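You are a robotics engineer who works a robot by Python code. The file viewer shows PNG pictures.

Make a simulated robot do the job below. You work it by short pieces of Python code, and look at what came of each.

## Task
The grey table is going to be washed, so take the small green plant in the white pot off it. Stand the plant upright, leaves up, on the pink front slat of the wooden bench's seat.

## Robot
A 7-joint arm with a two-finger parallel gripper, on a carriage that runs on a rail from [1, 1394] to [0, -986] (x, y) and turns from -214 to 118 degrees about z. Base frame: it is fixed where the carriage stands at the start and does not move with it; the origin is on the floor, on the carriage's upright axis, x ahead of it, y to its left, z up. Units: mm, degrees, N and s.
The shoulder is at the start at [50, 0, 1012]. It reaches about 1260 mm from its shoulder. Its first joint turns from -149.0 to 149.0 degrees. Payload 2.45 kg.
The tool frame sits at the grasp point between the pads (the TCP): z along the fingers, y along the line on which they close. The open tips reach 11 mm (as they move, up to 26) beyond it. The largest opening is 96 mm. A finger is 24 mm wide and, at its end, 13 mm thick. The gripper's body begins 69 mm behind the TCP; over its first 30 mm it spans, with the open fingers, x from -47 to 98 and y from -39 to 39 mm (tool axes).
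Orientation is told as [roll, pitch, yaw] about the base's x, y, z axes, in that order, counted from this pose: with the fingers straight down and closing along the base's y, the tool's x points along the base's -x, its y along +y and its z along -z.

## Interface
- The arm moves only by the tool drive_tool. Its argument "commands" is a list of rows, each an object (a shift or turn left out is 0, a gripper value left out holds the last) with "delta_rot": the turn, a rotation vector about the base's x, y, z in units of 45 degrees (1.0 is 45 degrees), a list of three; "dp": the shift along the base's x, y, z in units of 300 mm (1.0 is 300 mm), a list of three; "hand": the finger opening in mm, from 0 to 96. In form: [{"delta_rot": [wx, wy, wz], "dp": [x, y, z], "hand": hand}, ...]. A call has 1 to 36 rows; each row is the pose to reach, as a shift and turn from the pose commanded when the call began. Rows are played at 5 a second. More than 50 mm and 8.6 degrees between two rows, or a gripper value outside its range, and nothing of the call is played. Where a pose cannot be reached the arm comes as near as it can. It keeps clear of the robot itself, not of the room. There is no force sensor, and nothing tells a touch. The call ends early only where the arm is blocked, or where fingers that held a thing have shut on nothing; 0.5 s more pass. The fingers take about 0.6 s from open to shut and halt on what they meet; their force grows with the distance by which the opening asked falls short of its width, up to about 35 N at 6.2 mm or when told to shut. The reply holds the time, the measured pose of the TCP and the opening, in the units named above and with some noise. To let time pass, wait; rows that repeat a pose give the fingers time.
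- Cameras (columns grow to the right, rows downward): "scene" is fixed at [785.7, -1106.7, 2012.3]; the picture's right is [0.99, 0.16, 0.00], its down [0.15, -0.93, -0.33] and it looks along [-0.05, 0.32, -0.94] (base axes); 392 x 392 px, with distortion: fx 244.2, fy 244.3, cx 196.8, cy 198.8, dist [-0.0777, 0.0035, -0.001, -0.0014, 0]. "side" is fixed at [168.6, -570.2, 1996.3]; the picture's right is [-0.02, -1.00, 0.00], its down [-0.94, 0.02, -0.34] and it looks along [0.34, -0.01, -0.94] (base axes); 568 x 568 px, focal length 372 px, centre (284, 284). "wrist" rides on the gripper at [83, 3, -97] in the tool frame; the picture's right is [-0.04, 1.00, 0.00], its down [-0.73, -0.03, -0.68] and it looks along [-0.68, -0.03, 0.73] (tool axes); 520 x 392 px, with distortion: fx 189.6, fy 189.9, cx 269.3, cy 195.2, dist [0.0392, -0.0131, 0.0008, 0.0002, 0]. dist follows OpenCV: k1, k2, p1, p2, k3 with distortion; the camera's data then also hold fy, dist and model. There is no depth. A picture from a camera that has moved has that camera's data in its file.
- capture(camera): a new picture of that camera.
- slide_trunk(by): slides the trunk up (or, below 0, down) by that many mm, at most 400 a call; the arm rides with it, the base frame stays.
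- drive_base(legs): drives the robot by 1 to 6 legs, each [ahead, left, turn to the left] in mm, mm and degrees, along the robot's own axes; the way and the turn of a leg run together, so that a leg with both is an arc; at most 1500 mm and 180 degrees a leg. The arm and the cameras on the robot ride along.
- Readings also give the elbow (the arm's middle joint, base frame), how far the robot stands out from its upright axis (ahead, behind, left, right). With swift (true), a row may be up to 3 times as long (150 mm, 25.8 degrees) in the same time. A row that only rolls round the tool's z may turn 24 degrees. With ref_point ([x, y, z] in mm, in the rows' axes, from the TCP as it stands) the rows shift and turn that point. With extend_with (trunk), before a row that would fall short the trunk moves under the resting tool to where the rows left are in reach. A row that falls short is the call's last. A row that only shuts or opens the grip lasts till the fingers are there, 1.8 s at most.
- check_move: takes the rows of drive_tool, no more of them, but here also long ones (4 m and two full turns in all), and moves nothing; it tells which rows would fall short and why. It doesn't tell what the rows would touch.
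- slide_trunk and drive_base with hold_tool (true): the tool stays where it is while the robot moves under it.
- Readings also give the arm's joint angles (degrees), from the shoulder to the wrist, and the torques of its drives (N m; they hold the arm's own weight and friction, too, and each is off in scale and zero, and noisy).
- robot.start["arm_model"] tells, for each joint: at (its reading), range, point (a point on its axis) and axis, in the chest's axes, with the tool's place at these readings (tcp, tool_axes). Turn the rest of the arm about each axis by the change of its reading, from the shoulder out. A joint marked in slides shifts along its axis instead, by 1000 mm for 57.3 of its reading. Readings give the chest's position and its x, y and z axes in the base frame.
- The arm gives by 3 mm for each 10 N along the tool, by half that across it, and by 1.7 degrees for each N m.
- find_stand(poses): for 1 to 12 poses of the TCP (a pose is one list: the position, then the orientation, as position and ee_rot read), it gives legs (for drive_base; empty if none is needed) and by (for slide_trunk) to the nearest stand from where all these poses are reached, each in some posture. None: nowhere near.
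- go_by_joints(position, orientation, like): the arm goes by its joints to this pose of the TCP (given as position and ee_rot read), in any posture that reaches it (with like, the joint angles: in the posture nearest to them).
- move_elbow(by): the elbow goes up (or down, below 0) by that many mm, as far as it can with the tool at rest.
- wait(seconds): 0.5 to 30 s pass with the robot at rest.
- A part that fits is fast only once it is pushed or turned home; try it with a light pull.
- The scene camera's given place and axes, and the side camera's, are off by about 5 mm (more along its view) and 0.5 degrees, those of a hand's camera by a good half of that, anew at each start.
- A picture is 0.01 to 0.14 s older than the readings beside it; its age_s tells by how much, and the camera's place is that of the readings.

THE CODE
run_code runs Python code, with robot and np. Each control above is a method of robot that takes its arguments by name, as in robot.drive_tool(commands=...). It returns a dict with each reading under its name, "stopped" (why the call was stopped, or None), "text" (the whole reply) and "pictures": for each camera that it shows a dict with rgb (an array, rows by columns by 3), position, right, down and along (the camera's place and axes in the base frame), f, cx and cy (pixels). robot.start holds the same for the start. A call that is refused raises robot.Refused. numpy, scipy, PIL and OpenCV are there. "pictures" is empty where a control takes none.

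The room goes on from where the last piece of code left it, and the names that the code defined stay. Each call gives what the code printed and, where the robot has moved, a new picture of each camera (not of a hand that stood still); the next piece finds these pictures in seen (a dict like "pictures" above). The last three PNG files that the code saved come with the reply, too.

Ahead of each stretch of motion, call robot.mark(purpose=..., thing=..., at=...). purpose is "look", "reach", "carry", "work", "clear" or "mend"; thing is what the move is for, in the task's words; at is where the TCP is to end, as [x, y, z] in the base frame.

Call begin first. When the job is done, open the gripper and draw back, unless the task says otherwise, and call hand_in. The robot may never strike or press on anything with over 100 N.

Request:
begin()

```text
The code runs in /workdir/runs/start0.
time: 0.0
position: [421.3, -535.6, 981.4]
ee_rot: [0.0, 0.0, -0.1]
finger_gap: 95.8
joint angles: [55.2, 105.9, 6.9, 5.5, 0.0, -105.9, -55.2]
joint torques: [0.73, 14.43, 8.13, 6.6, 0.15, -0.07, 0.31]
elbow: [368.4, -457.5, 1169.8]
trunk travel left (down, up): [-517.0, 193.0]
robot x, y, heading: [0.5, -0.4, -0.4]
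stands out: [473.0, 267.0, 1604.0, 1196.0]
chest position: [0.3, -1.2, 1012.7]
chest axes: [[1.0, 0.0, 0.0], [0.0, 1.0, 0.0], [0.0, 0.0, 1.0]]
at 0 s; pictures: scene, wrist, side
```

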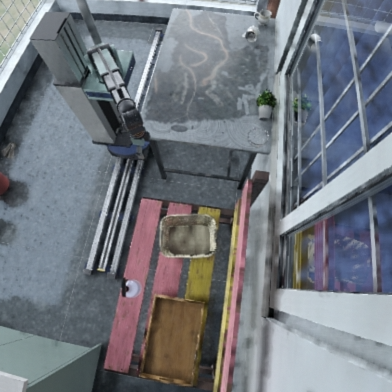

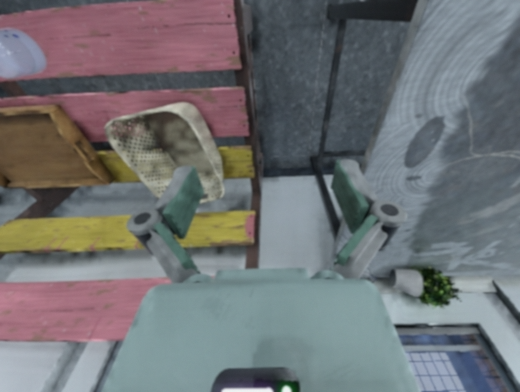

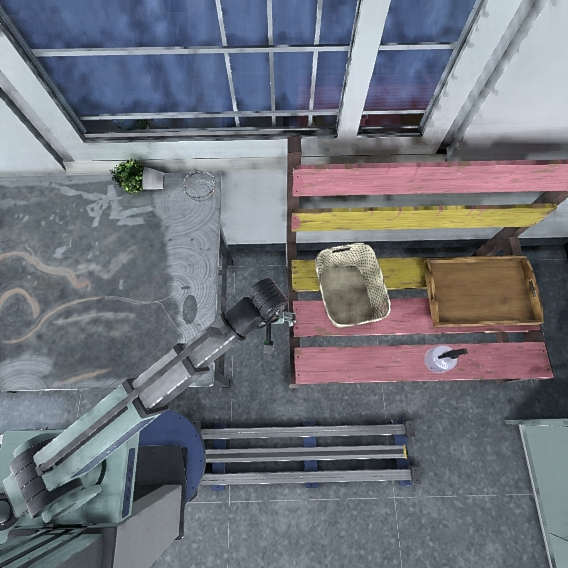

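```python
from PIL import Image
import cv2, json
S=robot.start
print(S.keys())
print(S['text'])
print(S['arm_model'])
P=S['pictures']
for k,v in P.items():
    print(k,{a:(b if a!='rgb' else b.shape) for a,b in v.items()})
def crop(pic,box,s,name):
    im=Image.fromarray(np.asarray(pic['rgb']).astype(np.uint8)).crop(box)
    im=im.resize((im.width*s,im.height*s),Image.BICUBIC); im.save(name)
crop(P['side'],(90,140,230,220),8,'a.png')
crop(P['scene'],(230,70,300,160),10,'b.png')
crop(P['wrist'],(370,245,480,325),9,'c.png')
```

```text
dict_keys(['stopped', 'text', 'time', 'position', 'ee_rot', 'finger_gap', 'joint angles', 'joint torques', 'elbow', 'trunk travel left (down, up)', 'robot x, y, heading', 'stands out', 'chest position', 'chest axes', 'pictures', 'arm_model'])
time: 0.0
position: [421.3, -535.6, 981.4]
ee_rot: [0.0, 0.0, -0.1]
finger_gap: 95.8
joint angles: [55.2, 105.9, 6.9, 5.5, 0.0, -105.9, -55.2]
joint torques: [0.73, 14.43, 8.13, 6.6, 0.15, -0.07, 0.31]
elbow: [368.4, -457.5, 1169.8]
trunk travel left (down, up): [-517.0, 193.0]
robot x, y, heading: [0.5, -0.4, -0.4]
stands out: [473.0, 267.0, 1604.0, 1196.0]
chest position: [0.3, -1.2, 1012.7]
chest axes: [[1.0, 0.0, 0.0], [0.0, 1.0, 0.0], [0.0, 0.0, 1.0]]
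{'at': [55.22, 105.93, 6.94, 5.51, 0.0, -105.93, -55.22], 'range': [[-147.0, 147.0], [38.0, 138.0], [0.0, 17.0], [0.0, 17.0], [-164.0, 164.0], [-115.0, 115.0], [-172.0, 172.0]], 'point': [[50.0, 0.0, -130.0], [50.0, 0.0, 0.0], [302.9, -364.1, 126.5], [366.6, -455.9, 158.4], [366.6, -455.9, 158.4], [421.5, -534.9, 185.8], [421.5, -534.9, 120.8]], 'axis': [[0.0, 0.0, -1.0], [-0.8213, -0.5704, 0.0], [0.5485, -0.7898, 0.2744], [0.5485, -0.7898, 0.2744], [0.5485, -0.7898, 0.2744], [-0.8213, -0.5704, 0.0], [0.0, 0.0, -1.0]], 'slides': [False, False, True, True, False, False, False], 'tcp': [421.5, -534.9, -30.8], 'tool_axes': [[-1.0, 0.0, 0.0], [0.0, 1.0, 0.0], [0.0, 0.0, -1.0]]}
scene {'position': array([  785.7, -1106.7,  2012.3]), 'right': array([0.9879, 0.1551, 0.    ]), 'down': array([ 0.1465, -0.933 , -0.3288]), 'along': array([-0.051 ,  0.3248, -0.9444]), 'f': 244.2, 'cx': 196.8, 'cy': 198.8, 'fy': 244.3, 'dist': array([-0.0777,  0.0035, -0.001 , -0.0014,  0.    ]), 'model': 'radial', 'age_s': 0.027, 'rgb': (392, 392, 3)}
wrist {'position': array([ 338.1, -532.7, 1078.8]), 'right': array([ 4.020e-02,  9.992e-01, -6.000e-04]), 'down': array([ 0.7334, -0.0291,  0.6792]), 'along': array([ 0.6786, -0.0277, -0.734 ]), 'f': 189.6, 'cx': 269.3, 'cy': 195.2, 'fy': 189.9, 'dist': array([ 0.0392, -0.0131,  0.0008,  0.0002,  0.    ]), 'model': 'radial', 'age_s': 0.038, 'rgb': (392, 520, 3)}
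side {'position': array([ 168.6, -570.2, 1996.3]), 'right': array([-0.0162, -0.9999,  0.    ]), 'down': array([-0.9415,  0.0153, -0.3368]), 'along': array([ 0.3367, -0.0055, -0.9416]), 'f': 371.8, 'cx': 284.0, 'cy': 284.0, 'age_s': 0.039, 'rgb': (568, 568, 3)}
at 0 s; pictures: a.png, b.png, c.png
```

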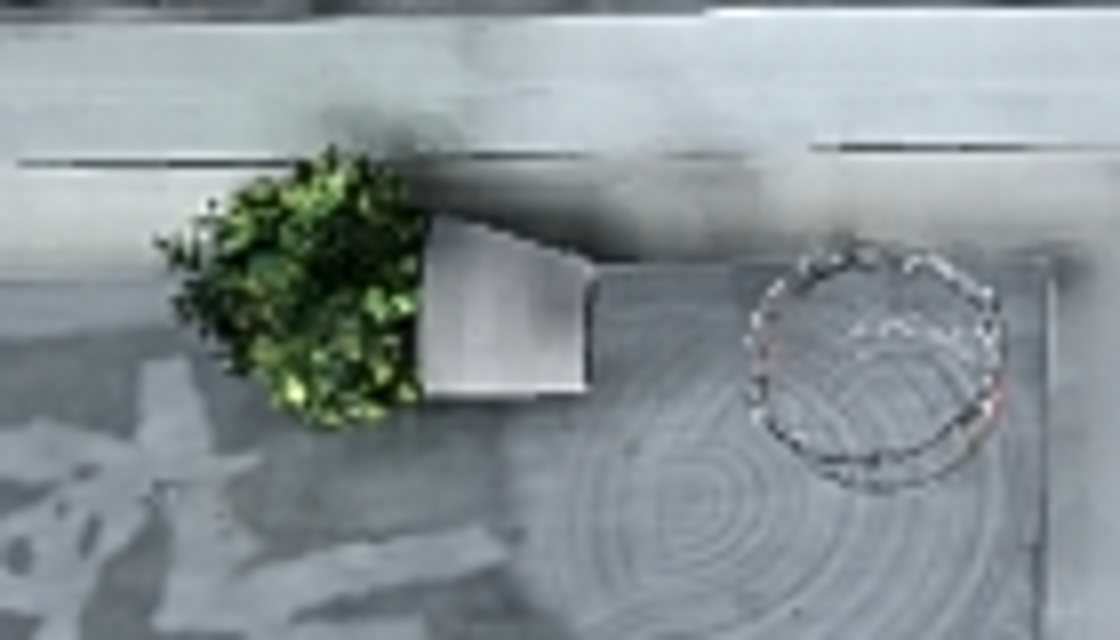

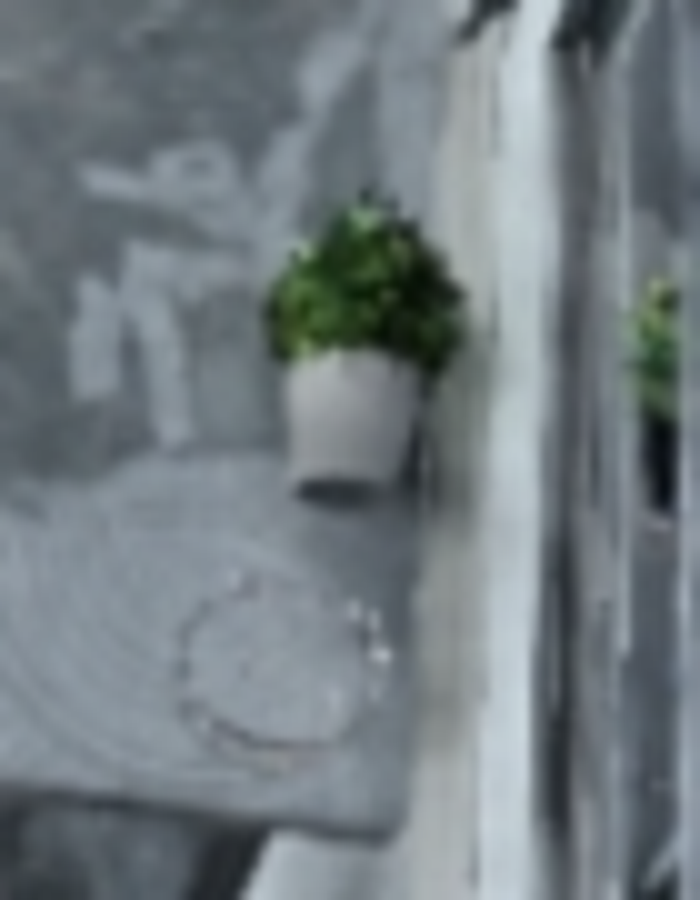

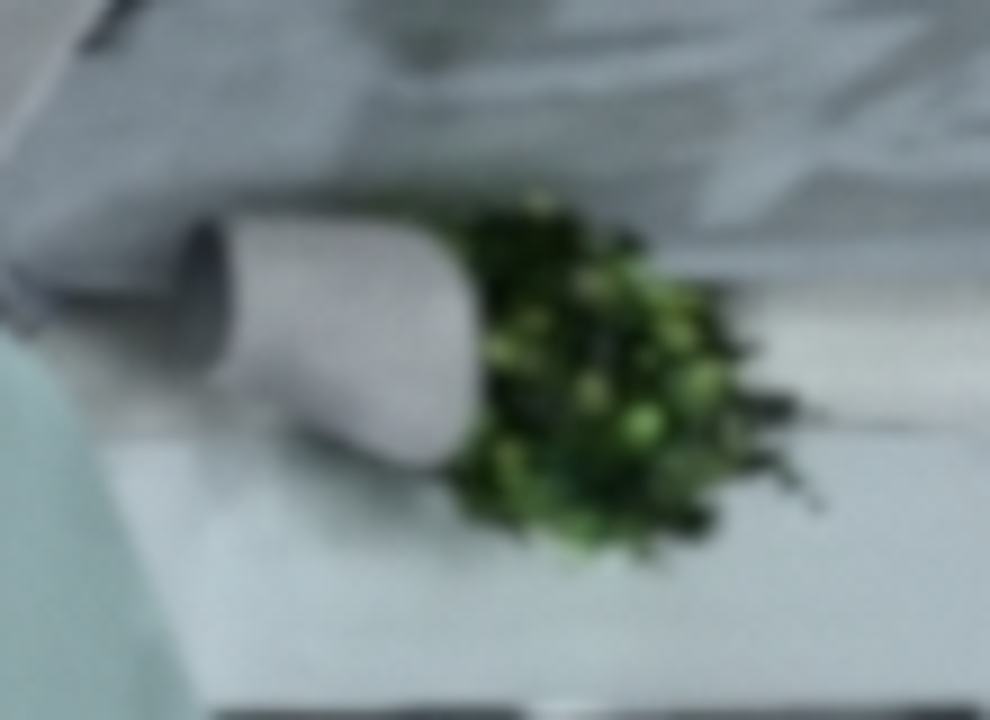

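```python
def KD(p):
    K=np.array([[p['f'],0,p['cx']],[0,p.get('fy',p['f']),p['cy']],[0,0,1.]])
    return K,np.array(p.get('dist',np.zeros(5)),float)
def Rc(p): return np.array([p['right'],p['down'],p['along']]).T
def ray(p,uv):
    K,D=KD(p)
    n=cv2.undistortPointsIter(np.array([[uv]],float),K,D,None,None,(3,100,1e-9))[0,0]
    d=Rc(p)@np.array([n[0],n[1],1]); return np.array(p['position'],float),d/np.linalg.norm(d)
def proj(p,X):
    K,D=KD(p); X=np.atleast_2d(np.array(X,float))
    c=(X-p['position'])@Rc(p)
    return cv2.projectPoints(c,np.zeros(3),np.zeros(3),K,D)[0][:,0]
def tri(*obs):
    A=np.zeros((3,3));b=np.zeros(3);rs=[]
    for p,uv in obs:
        o,d=ray(p,uv);M=np.eye(3)-np.outer(d,d);A+=M;b+=M@o;rs.append((o,M))
    X=np.linalg.solve(A,b)
    return X.round(1),[round(float(np.linalg.norm(M@(X-o))),1) for o,M in rs]
def onp(p,uv,val,ax=2):
    o,d=ray(p,uv); return (o+d*(val-o[ax])/d[ax]).round(1)
sd,sc,wr=P['side'],P['scene'],P['wrist']
a=lambda x,y:(90+x/8,140+y/8)
b=lambda x,y:(230+x/10,70+y/10)
c=lambda x,y:(370+x/9,245+y/9)
print('base',tri((sd,a(592,328)),(sc,b(342,490)),(wr,c(205,295))))
print('rim',tri((sd,a(428,305)),(sc,b(354,375)),(wr,c(420,340))))
print('leaf',tri((sd,a(300,290)),(sc,b(365,295)),(wr,c(590,380))))
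print('dish',tri((sd,a(878,356)),(sc,b(283,660))))
print('table corner',tri((sd,a(1052,262)),(sc,b(402,832))))
crop(sd,(270,220,568,400),5,'a.png')
crop(sc,(90,170,290,392),6,'b.png')
crop(wr,(0,0,520,392),3,'c.png')
```

```text
base (array([1045.3, -112.9,  771.4]), [6.5, 10.0, 4.2])
rim (array([1045.5,  -39.8,  789.6]), [5.8, 10.0, 4.9])
leaf (array([1046.6,   15.1,  802.6]), [5.6, 8.0, 4.0])
dish (array([1009.7, -258.5,  798.7]), [8.5, 8.5])
table corner (array([1097.5, -330.1,  749. ]), [7.8, 7.8])
at 0 s; pictures: a.png, b.png, c.png
```

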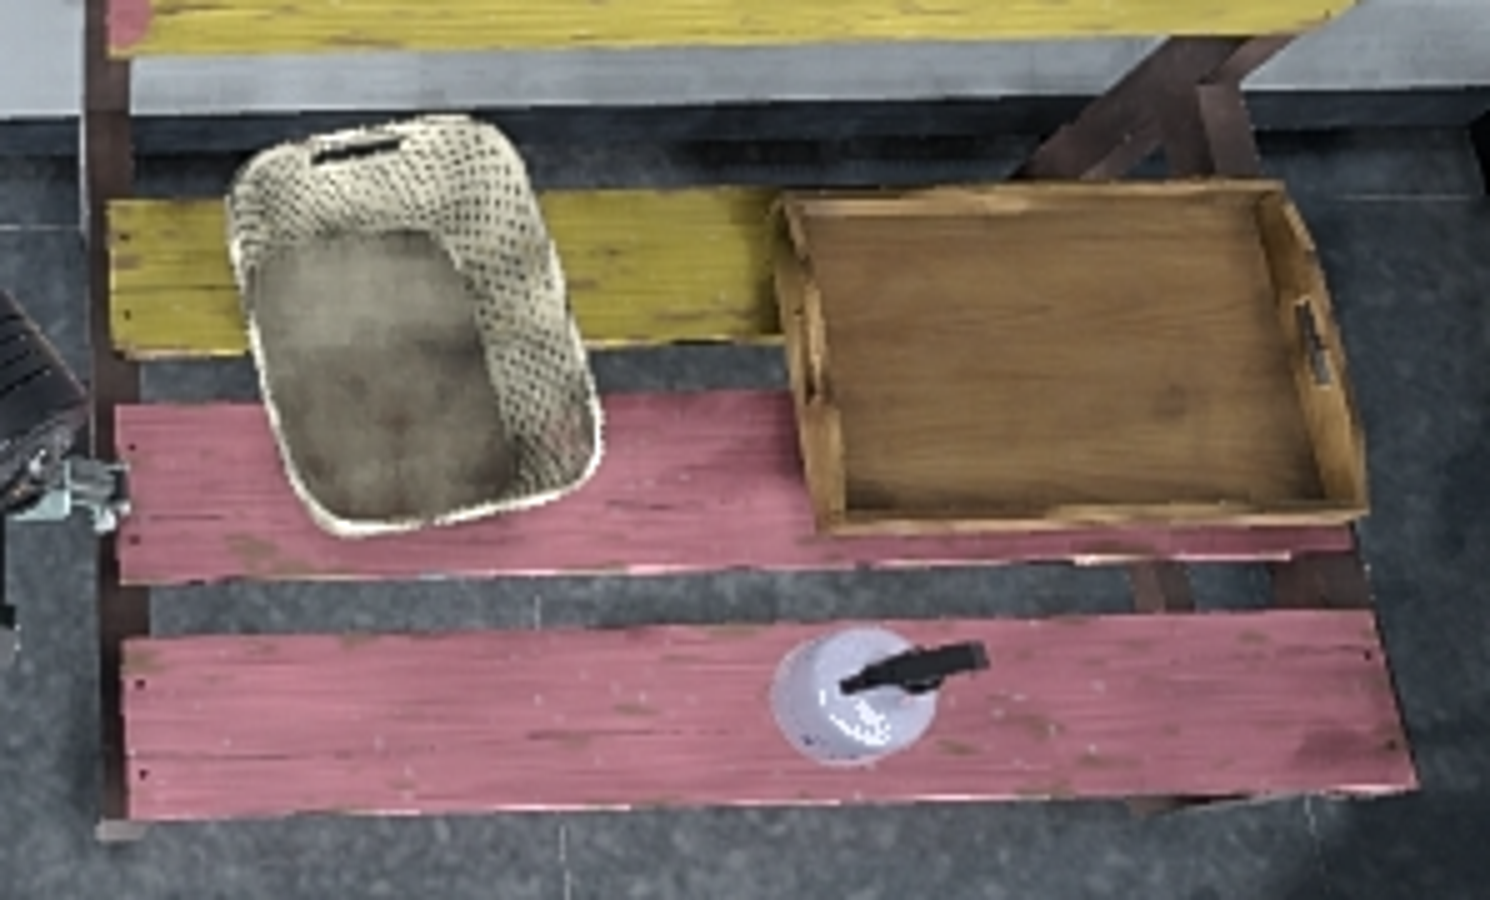

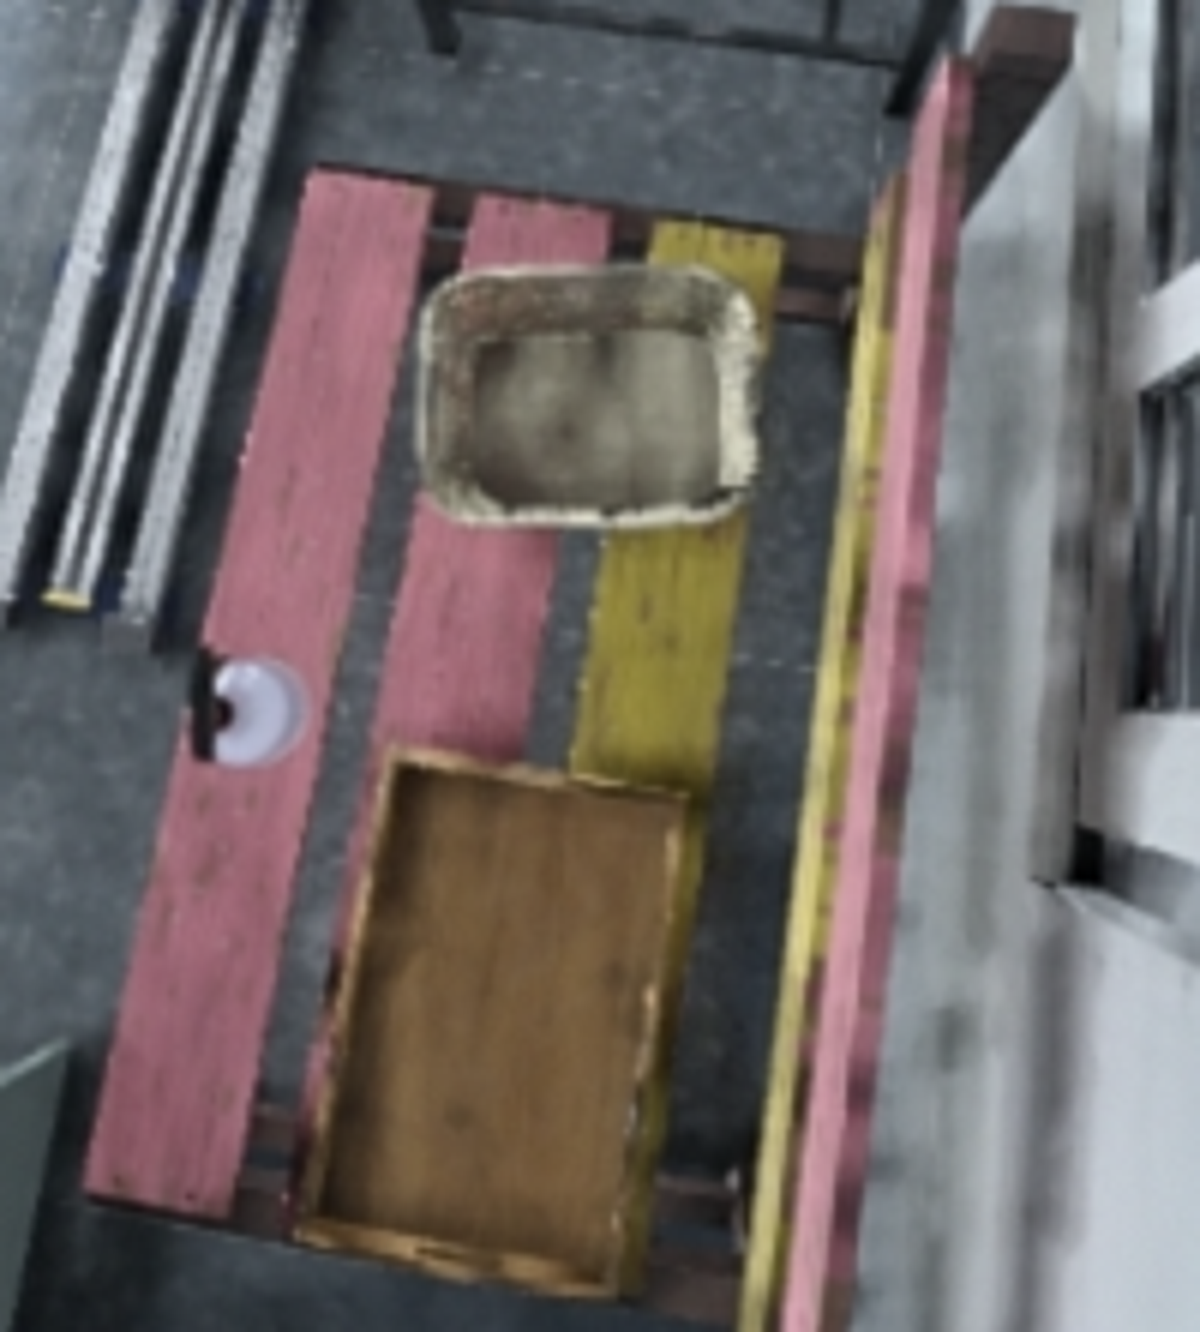

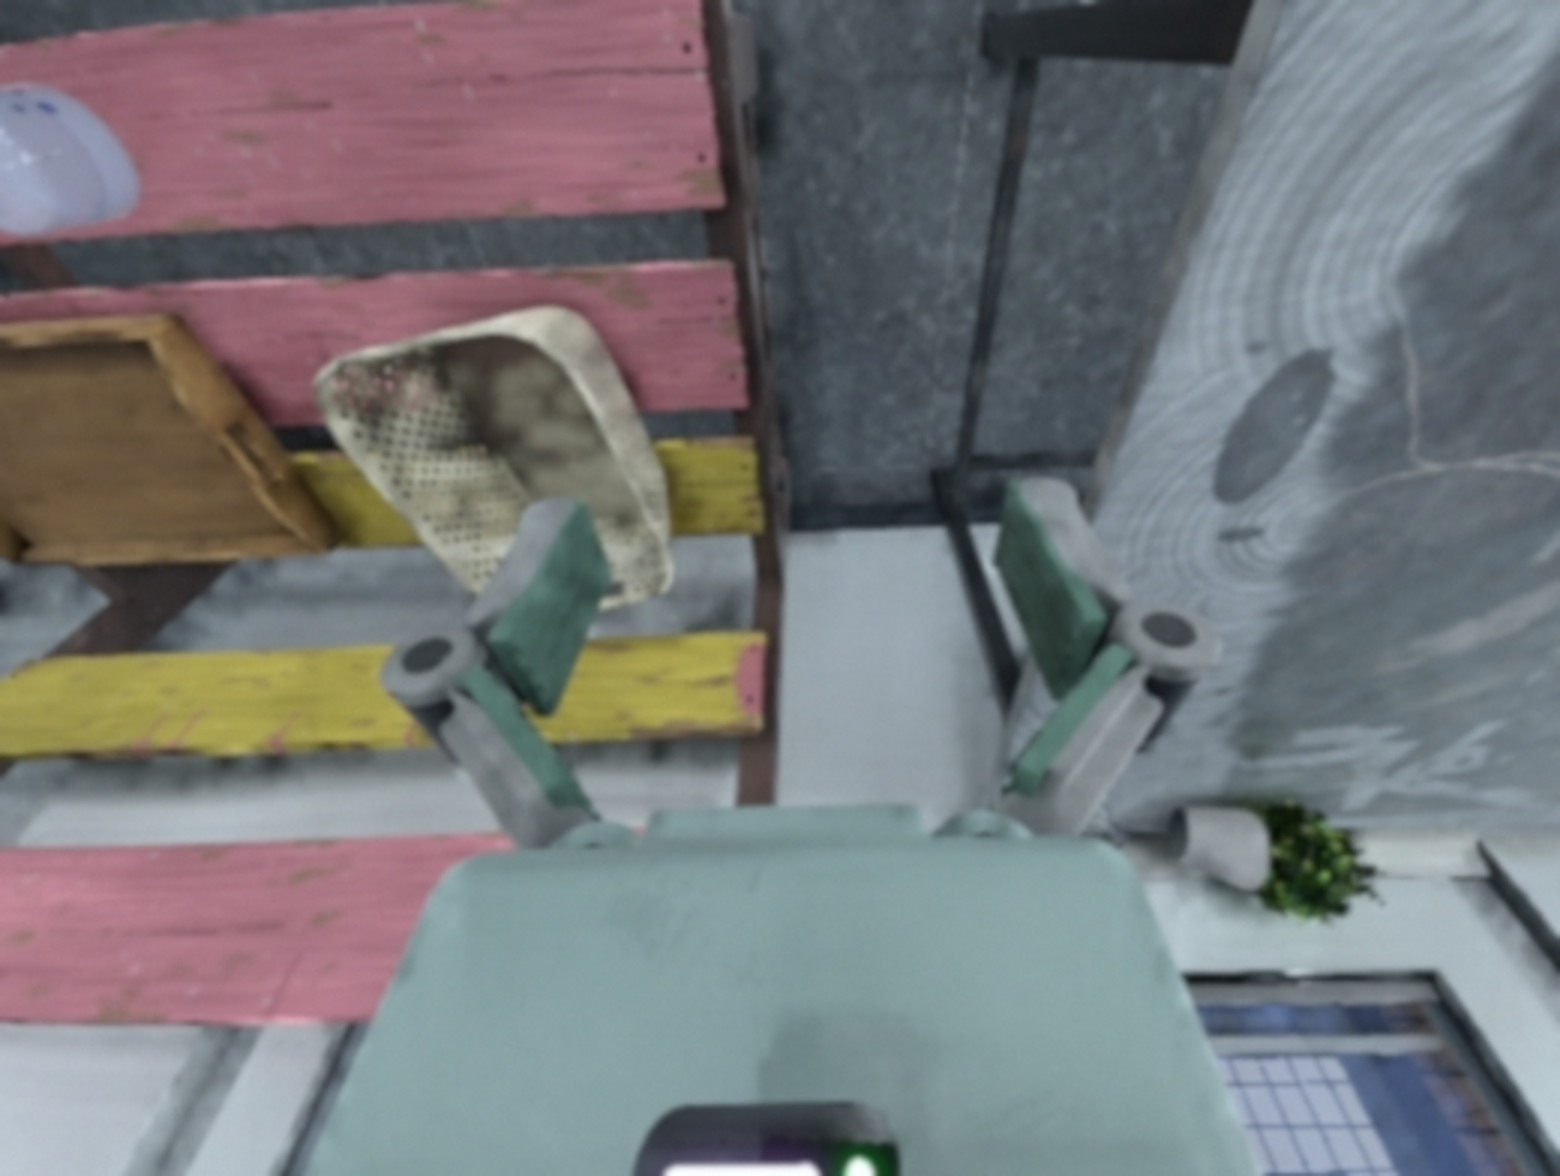

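```python
def avg(cam,n=6):
    ps=[robot.capture(camera=cam)['pictures'][cam] for _ in range(n)]
    p=dict(ps[0]); p['rgb']=np.mean([q['rgb'] for q in ps],0)
    for k in ('position','right','down','along'): p[k]=np.mean([q[k] for q in ps],0)
    return p
sd,sc,wr=avg('side'),avg('scene'),avg('wrist')
crop(sd,(0,60,320,420),4,'a.png')
crop(sc,(130,0,340,200),7,'b.png')
crop(sd,(0,260,320,568),4,'c.png')
```

```text
at 0 s; pictures: a.png, b.png, c.png
```

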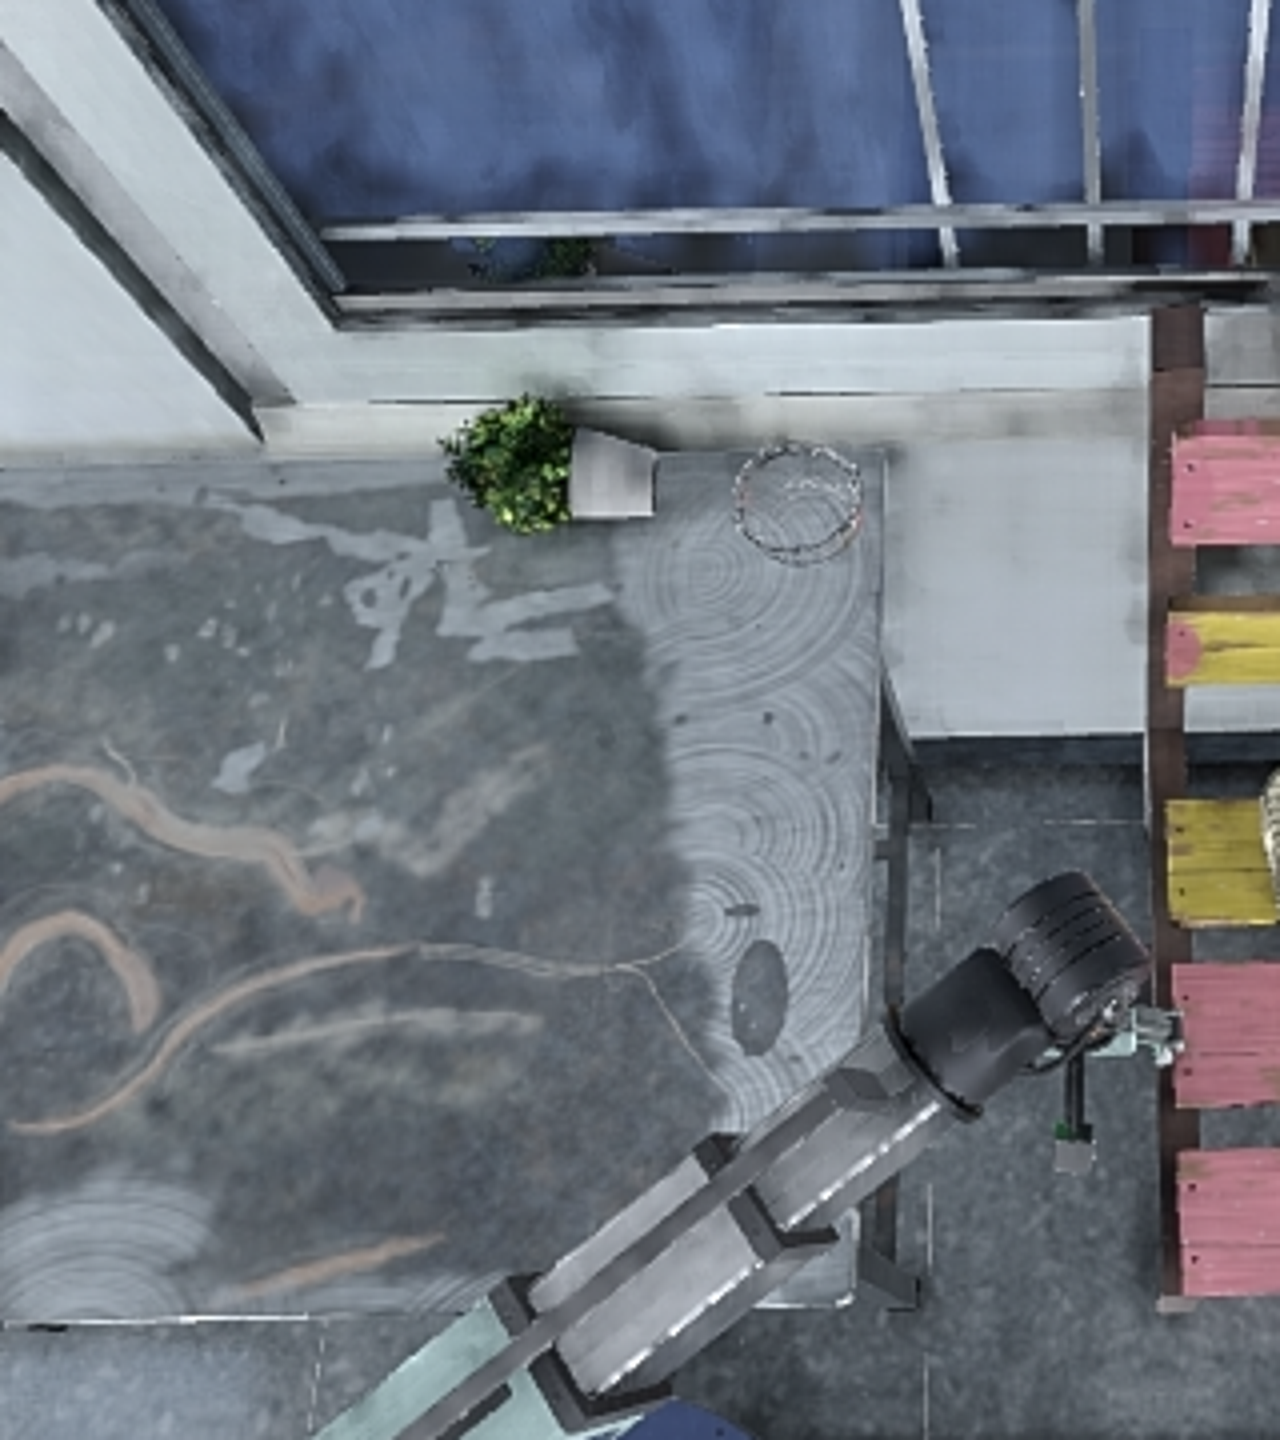

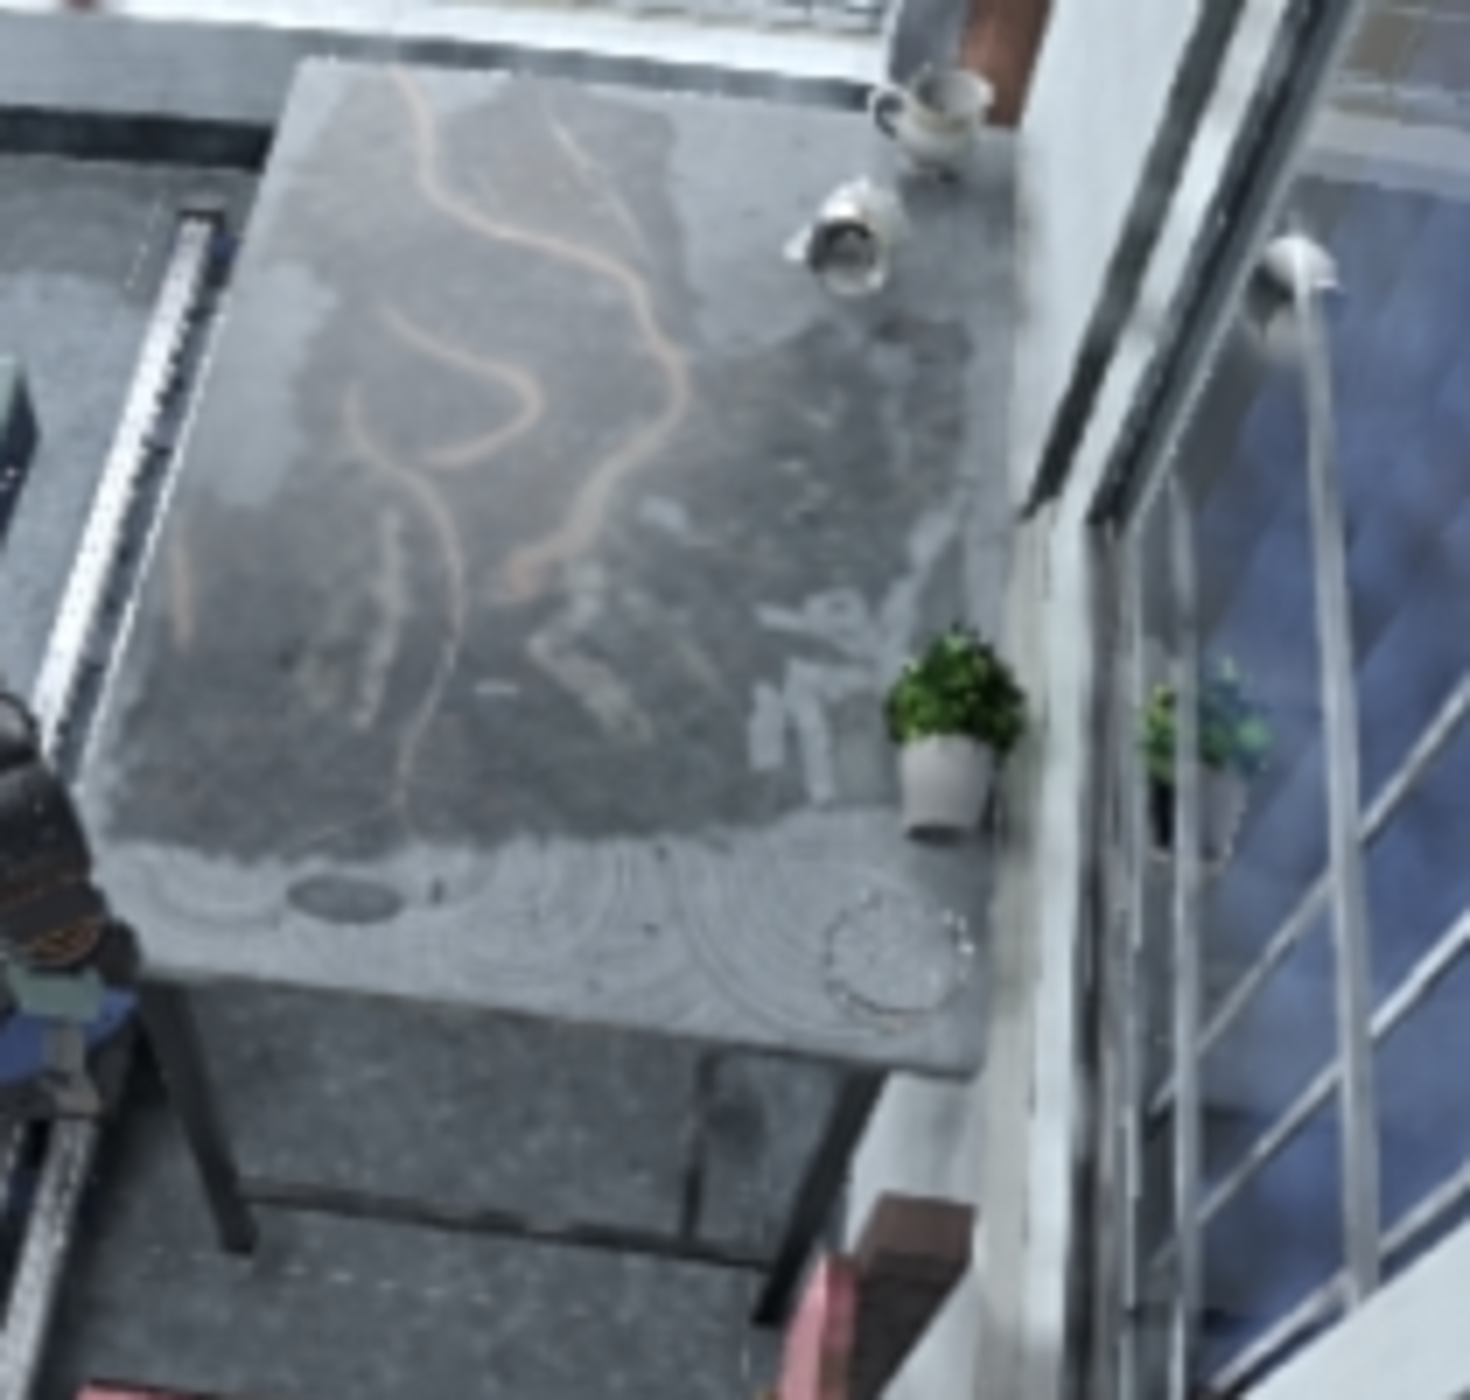

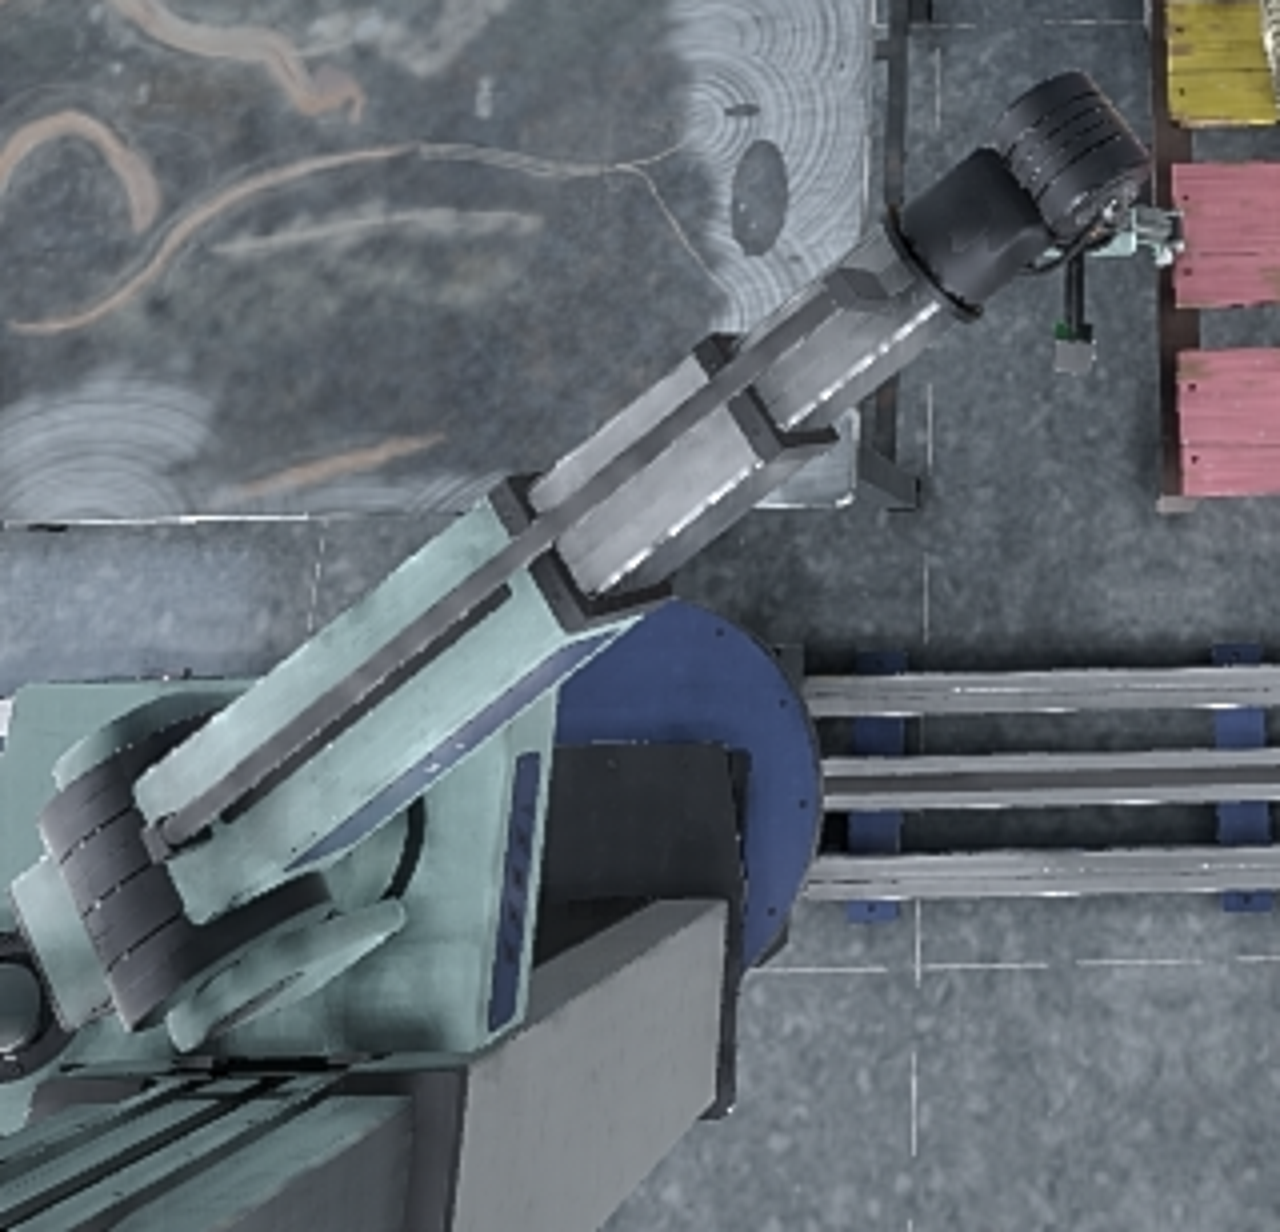

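```python
from scipy.optimize import least_squares
from scipy.spatial.transform import Rotation as Ro
np.set_printoptions(suppress=True,precision=2,linewidth=150)
A1=lambda x,y:('sd',(x/4,60+y/4)); B1=lambda x,y:('sc',(130+x/7,y/7)); W=lambda x,y:('wr',(x/3,y/3))
A2=lambda x,y:('sd',(270+x/5,220+y/5)); B2=lambda x,y:('sc',(90+x/6,170+y/6))
pts={
't_ell':[A1(760,997),B1(345,898),W(1275,428)],
't_streak':[A1(741,911),B1(437,891),W(1240,536)],
't_fork':[A1(632,967),B1(400,803),W(1422,468)],
't_d1':[A1(681,719),B1(661,852)],'t_d2':[A1(768,718),B1(651,929)],
't_ls':[A1(485,897),B1(496,688)],'t_blob':[A1(240,768),B1(663,514)],
't_hook':[A1(143,1030),B1(428,461)],'t_or':[A1(442,1238),B1(183,648)],'t_tip':[A1(378,666),B1(757,612)],
's1nf':[A2(130,820),B2(310,170)],'s1nb':[A2(123,640),B2(434,187),W(724,206)],
's2nf':[A2(120,584),B2(476,194),W(733,261)],'s2nb':[A2(116,405),B2(611,212),W(747,408)],
's3nf':[A2(112,355),B2(654,220),W(754,438)],'s3nb':[A2(108,200),B2(785,236),W(763,531)],
's1ff':[A2(1418,789),B2(84,1192)],'s1fb':[A2(1372,610),B2(231,1216)],
'n1':[A2(140,684),W(701,157)],'n2':[A2(144,773),W(686,47)],'n3':[A2(134,540),W(722,300)],'n4':[A2(132,447),W(733,378)],
'tr1':[A2(815,532),B2(388,745),W(172,314)],'tr2':[A2(1368,514),B2(293,1238)],'tr3':[A2(1283,182),B2(620,1297)],'tr4':[A2(778,193),B2(692,792)],
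'win1':[A1(262,442),B1(1022,520)],'win2':[A1(336,329),B1(1088,522)],
}
cams={'sd':sd,'sc':sc,'wr':wr}
def adj(p,v):
    q=dict(p);R=Rc(p)@Ro.from_rotvec(np.radians(v[3:])).as_matrix()
    q['position']=p['position']+Rc(p)@v[:3];q['right'],q['down'],q['along']=R.T;return q
names=list(pts)
X0=np.array([tri(*[(cams[c],uv) for c,uv in pts[n]])[0] for n in names])
def res(x):
    cs={k:adj(cams[k],x[6*i:6*i+6]) for i,k in enumerate(cams)}
    X=x[19:].reshape(-1,3);r=[]
    for n,Xi in zip(names,X):
        for c,uv in pts[n]: r+=list((proj(cs[c],Xi)[0]-uv)/0.5)
        if n.startswith('t_'): r.append((Xi[2]-x[18])/0.5)
    r+=list(x[:18]/np.array([3,3,6,.3,.3,.3]*2+[2,2,3,.2,.2,.2]))
    return np.array(r)
so=least_squares(res,np.r_[np.zeros(18),750,X0.ravel()],loss='soft_l1')
print(so.x[:18].reshape(3,6),so.x[18],np.abs(so.fun).max())
for n,a_,b_ in zip(names,so.x[19:].reshape(-1,3),X0): print(n,a_,b_)
SD,SC,WR=[adj(cams[k],so.x[6*i:6*i+6]) for i,k in enumerate(cams)]
print('base',tri((SD,a(592,328)),(SC,b(342,490)),(WR,c(205,295))))
print('rim',tri((SD,a(428,305)),(SC,b(354,375)),(WR,c(420,340))))
print('leaf',tri((SD,a(300,290)),(SC,b(365,295)),(WR,c(590,380))))
print('dish',tri((SD,a(878,356)),(SC,b(283,660))))
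print('table corner',tri((SD,a(1052,262)),(SC,b(402,832))))
crop(sd,(100,150,180,205),16,'a.png')
crop(sc,(246,82,290,126),24,'b.png')
crop(wr,(382,258,470,314),14,'c.png')
```

```text
[[-0.73 -0.25  4.61 -0.01 -0.01  0.  ]
 [-1.61  1.5  -4.11 -0.28 -0.51  0.13]
 [ 0.49  0.31  0.08 -0.02  0.25 -0.04]] 745.4514430029126 2.112559501527386
t_ell [ 524.49 -245.64  745.45] [ 533.7 -237.3  734.4]
t_streak [ 608.82 -226.75  745.5 ] [ 615.  -219.5  738.8]
t_fork [ 557.33 -135.66  745.39] [ 565.3 -124.3  733.2]
t_d1 [ 797.13 -156.21  745.47] [ 804.4 -149.8  745.2]
t_d2 [ 797.1  -237.11  745.46] [ 804.8 -230.7  743.9]
t_ls [624.34   2.91 745.46] [631.9  12.8 740.6]
t_blob [753.87 243.96 745.45] [762.6 256.6 739.5]
t_hook [508.01 281.61 745.41] [518.7 308.  721.5]
t_or [326.63  -0.22 745.47] [332.5   9.5 744.7]
t_tip [857.01 133.65 745.46] [864.9 142.4 743.9]
s1nf [ 298.41 -620.94  397.62] [ 305.4 -614.2  389.9]
s1nb [ 448.44 -618.84  399.06] [ 453.  -616.1  397.5]
s2nf [ 498.11 -617.26  392.88] [ 502.7 -614.8  390.8]
s2nb [ 657.11 -618.54  404.7 ] [ 663.1 -616.   400.7]
s3nf [ 707.78 -616.15  388.75] [ 713.7 -613.7  386. ]
s3nb [ 859.01 -616.27  394.21] [ 865.6 -613.6  392. ]
s1ff [  306.09 -1701.5    392.45] [  312.9 -1695.7   389.4]
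s1fb [  455.77 -1692.28   403.36] [  463.1 -1686.3   400.5]
n1 [ 407.48 -632.08  418.32] [ 405.1 -632.9  428.8]
n2 [ 335.06 -633.62  409.87] [ 333.8 -634.8  414.7]
n3 [ 531.08 -630.96  411.75] [ 527.7 -631.8  423.1]
n4 [ 615.71 -630.52  412.32] [ 613.4 -632.4  416.8]
tr1 [  526.38 -1222.86   416.79] [  529.8 -1219.2   419.4]
tr2 [  529.63 -1683.03   443.04] [  535.9 -1676.9   442.6]
tr3 [  840.68 -1683.61   440.82] [  847.2 -1677.    442. ]
tr4 [  838.23 -1222.88   439.29] [  845.7 -1217.2   440.3]
win1 [1099.62  277.75  761.54] [1109.7  288.2  760.5]
win2 [1125.36  144.72  889.23] [1134.4  153.   889.9]
base (array([1034.7, -119.3,  775.4]), [1.1, 0.9, 0.6])
rim (array([1034.6,  -47.2,  793.8]), [1.3, 1.4, 1.1])
leaf (array([1035.5,    7.1,  806.9]), [0.6, 0.6, 0.3])
dish (array([1001.8, -264. ,  798.2]), [1.5, 1.5])
table corner (array([1089.7, -335.2,  747.6]), [0.5, 0.5])
at 0 s; pictures: a.png, b.png, c.png
```

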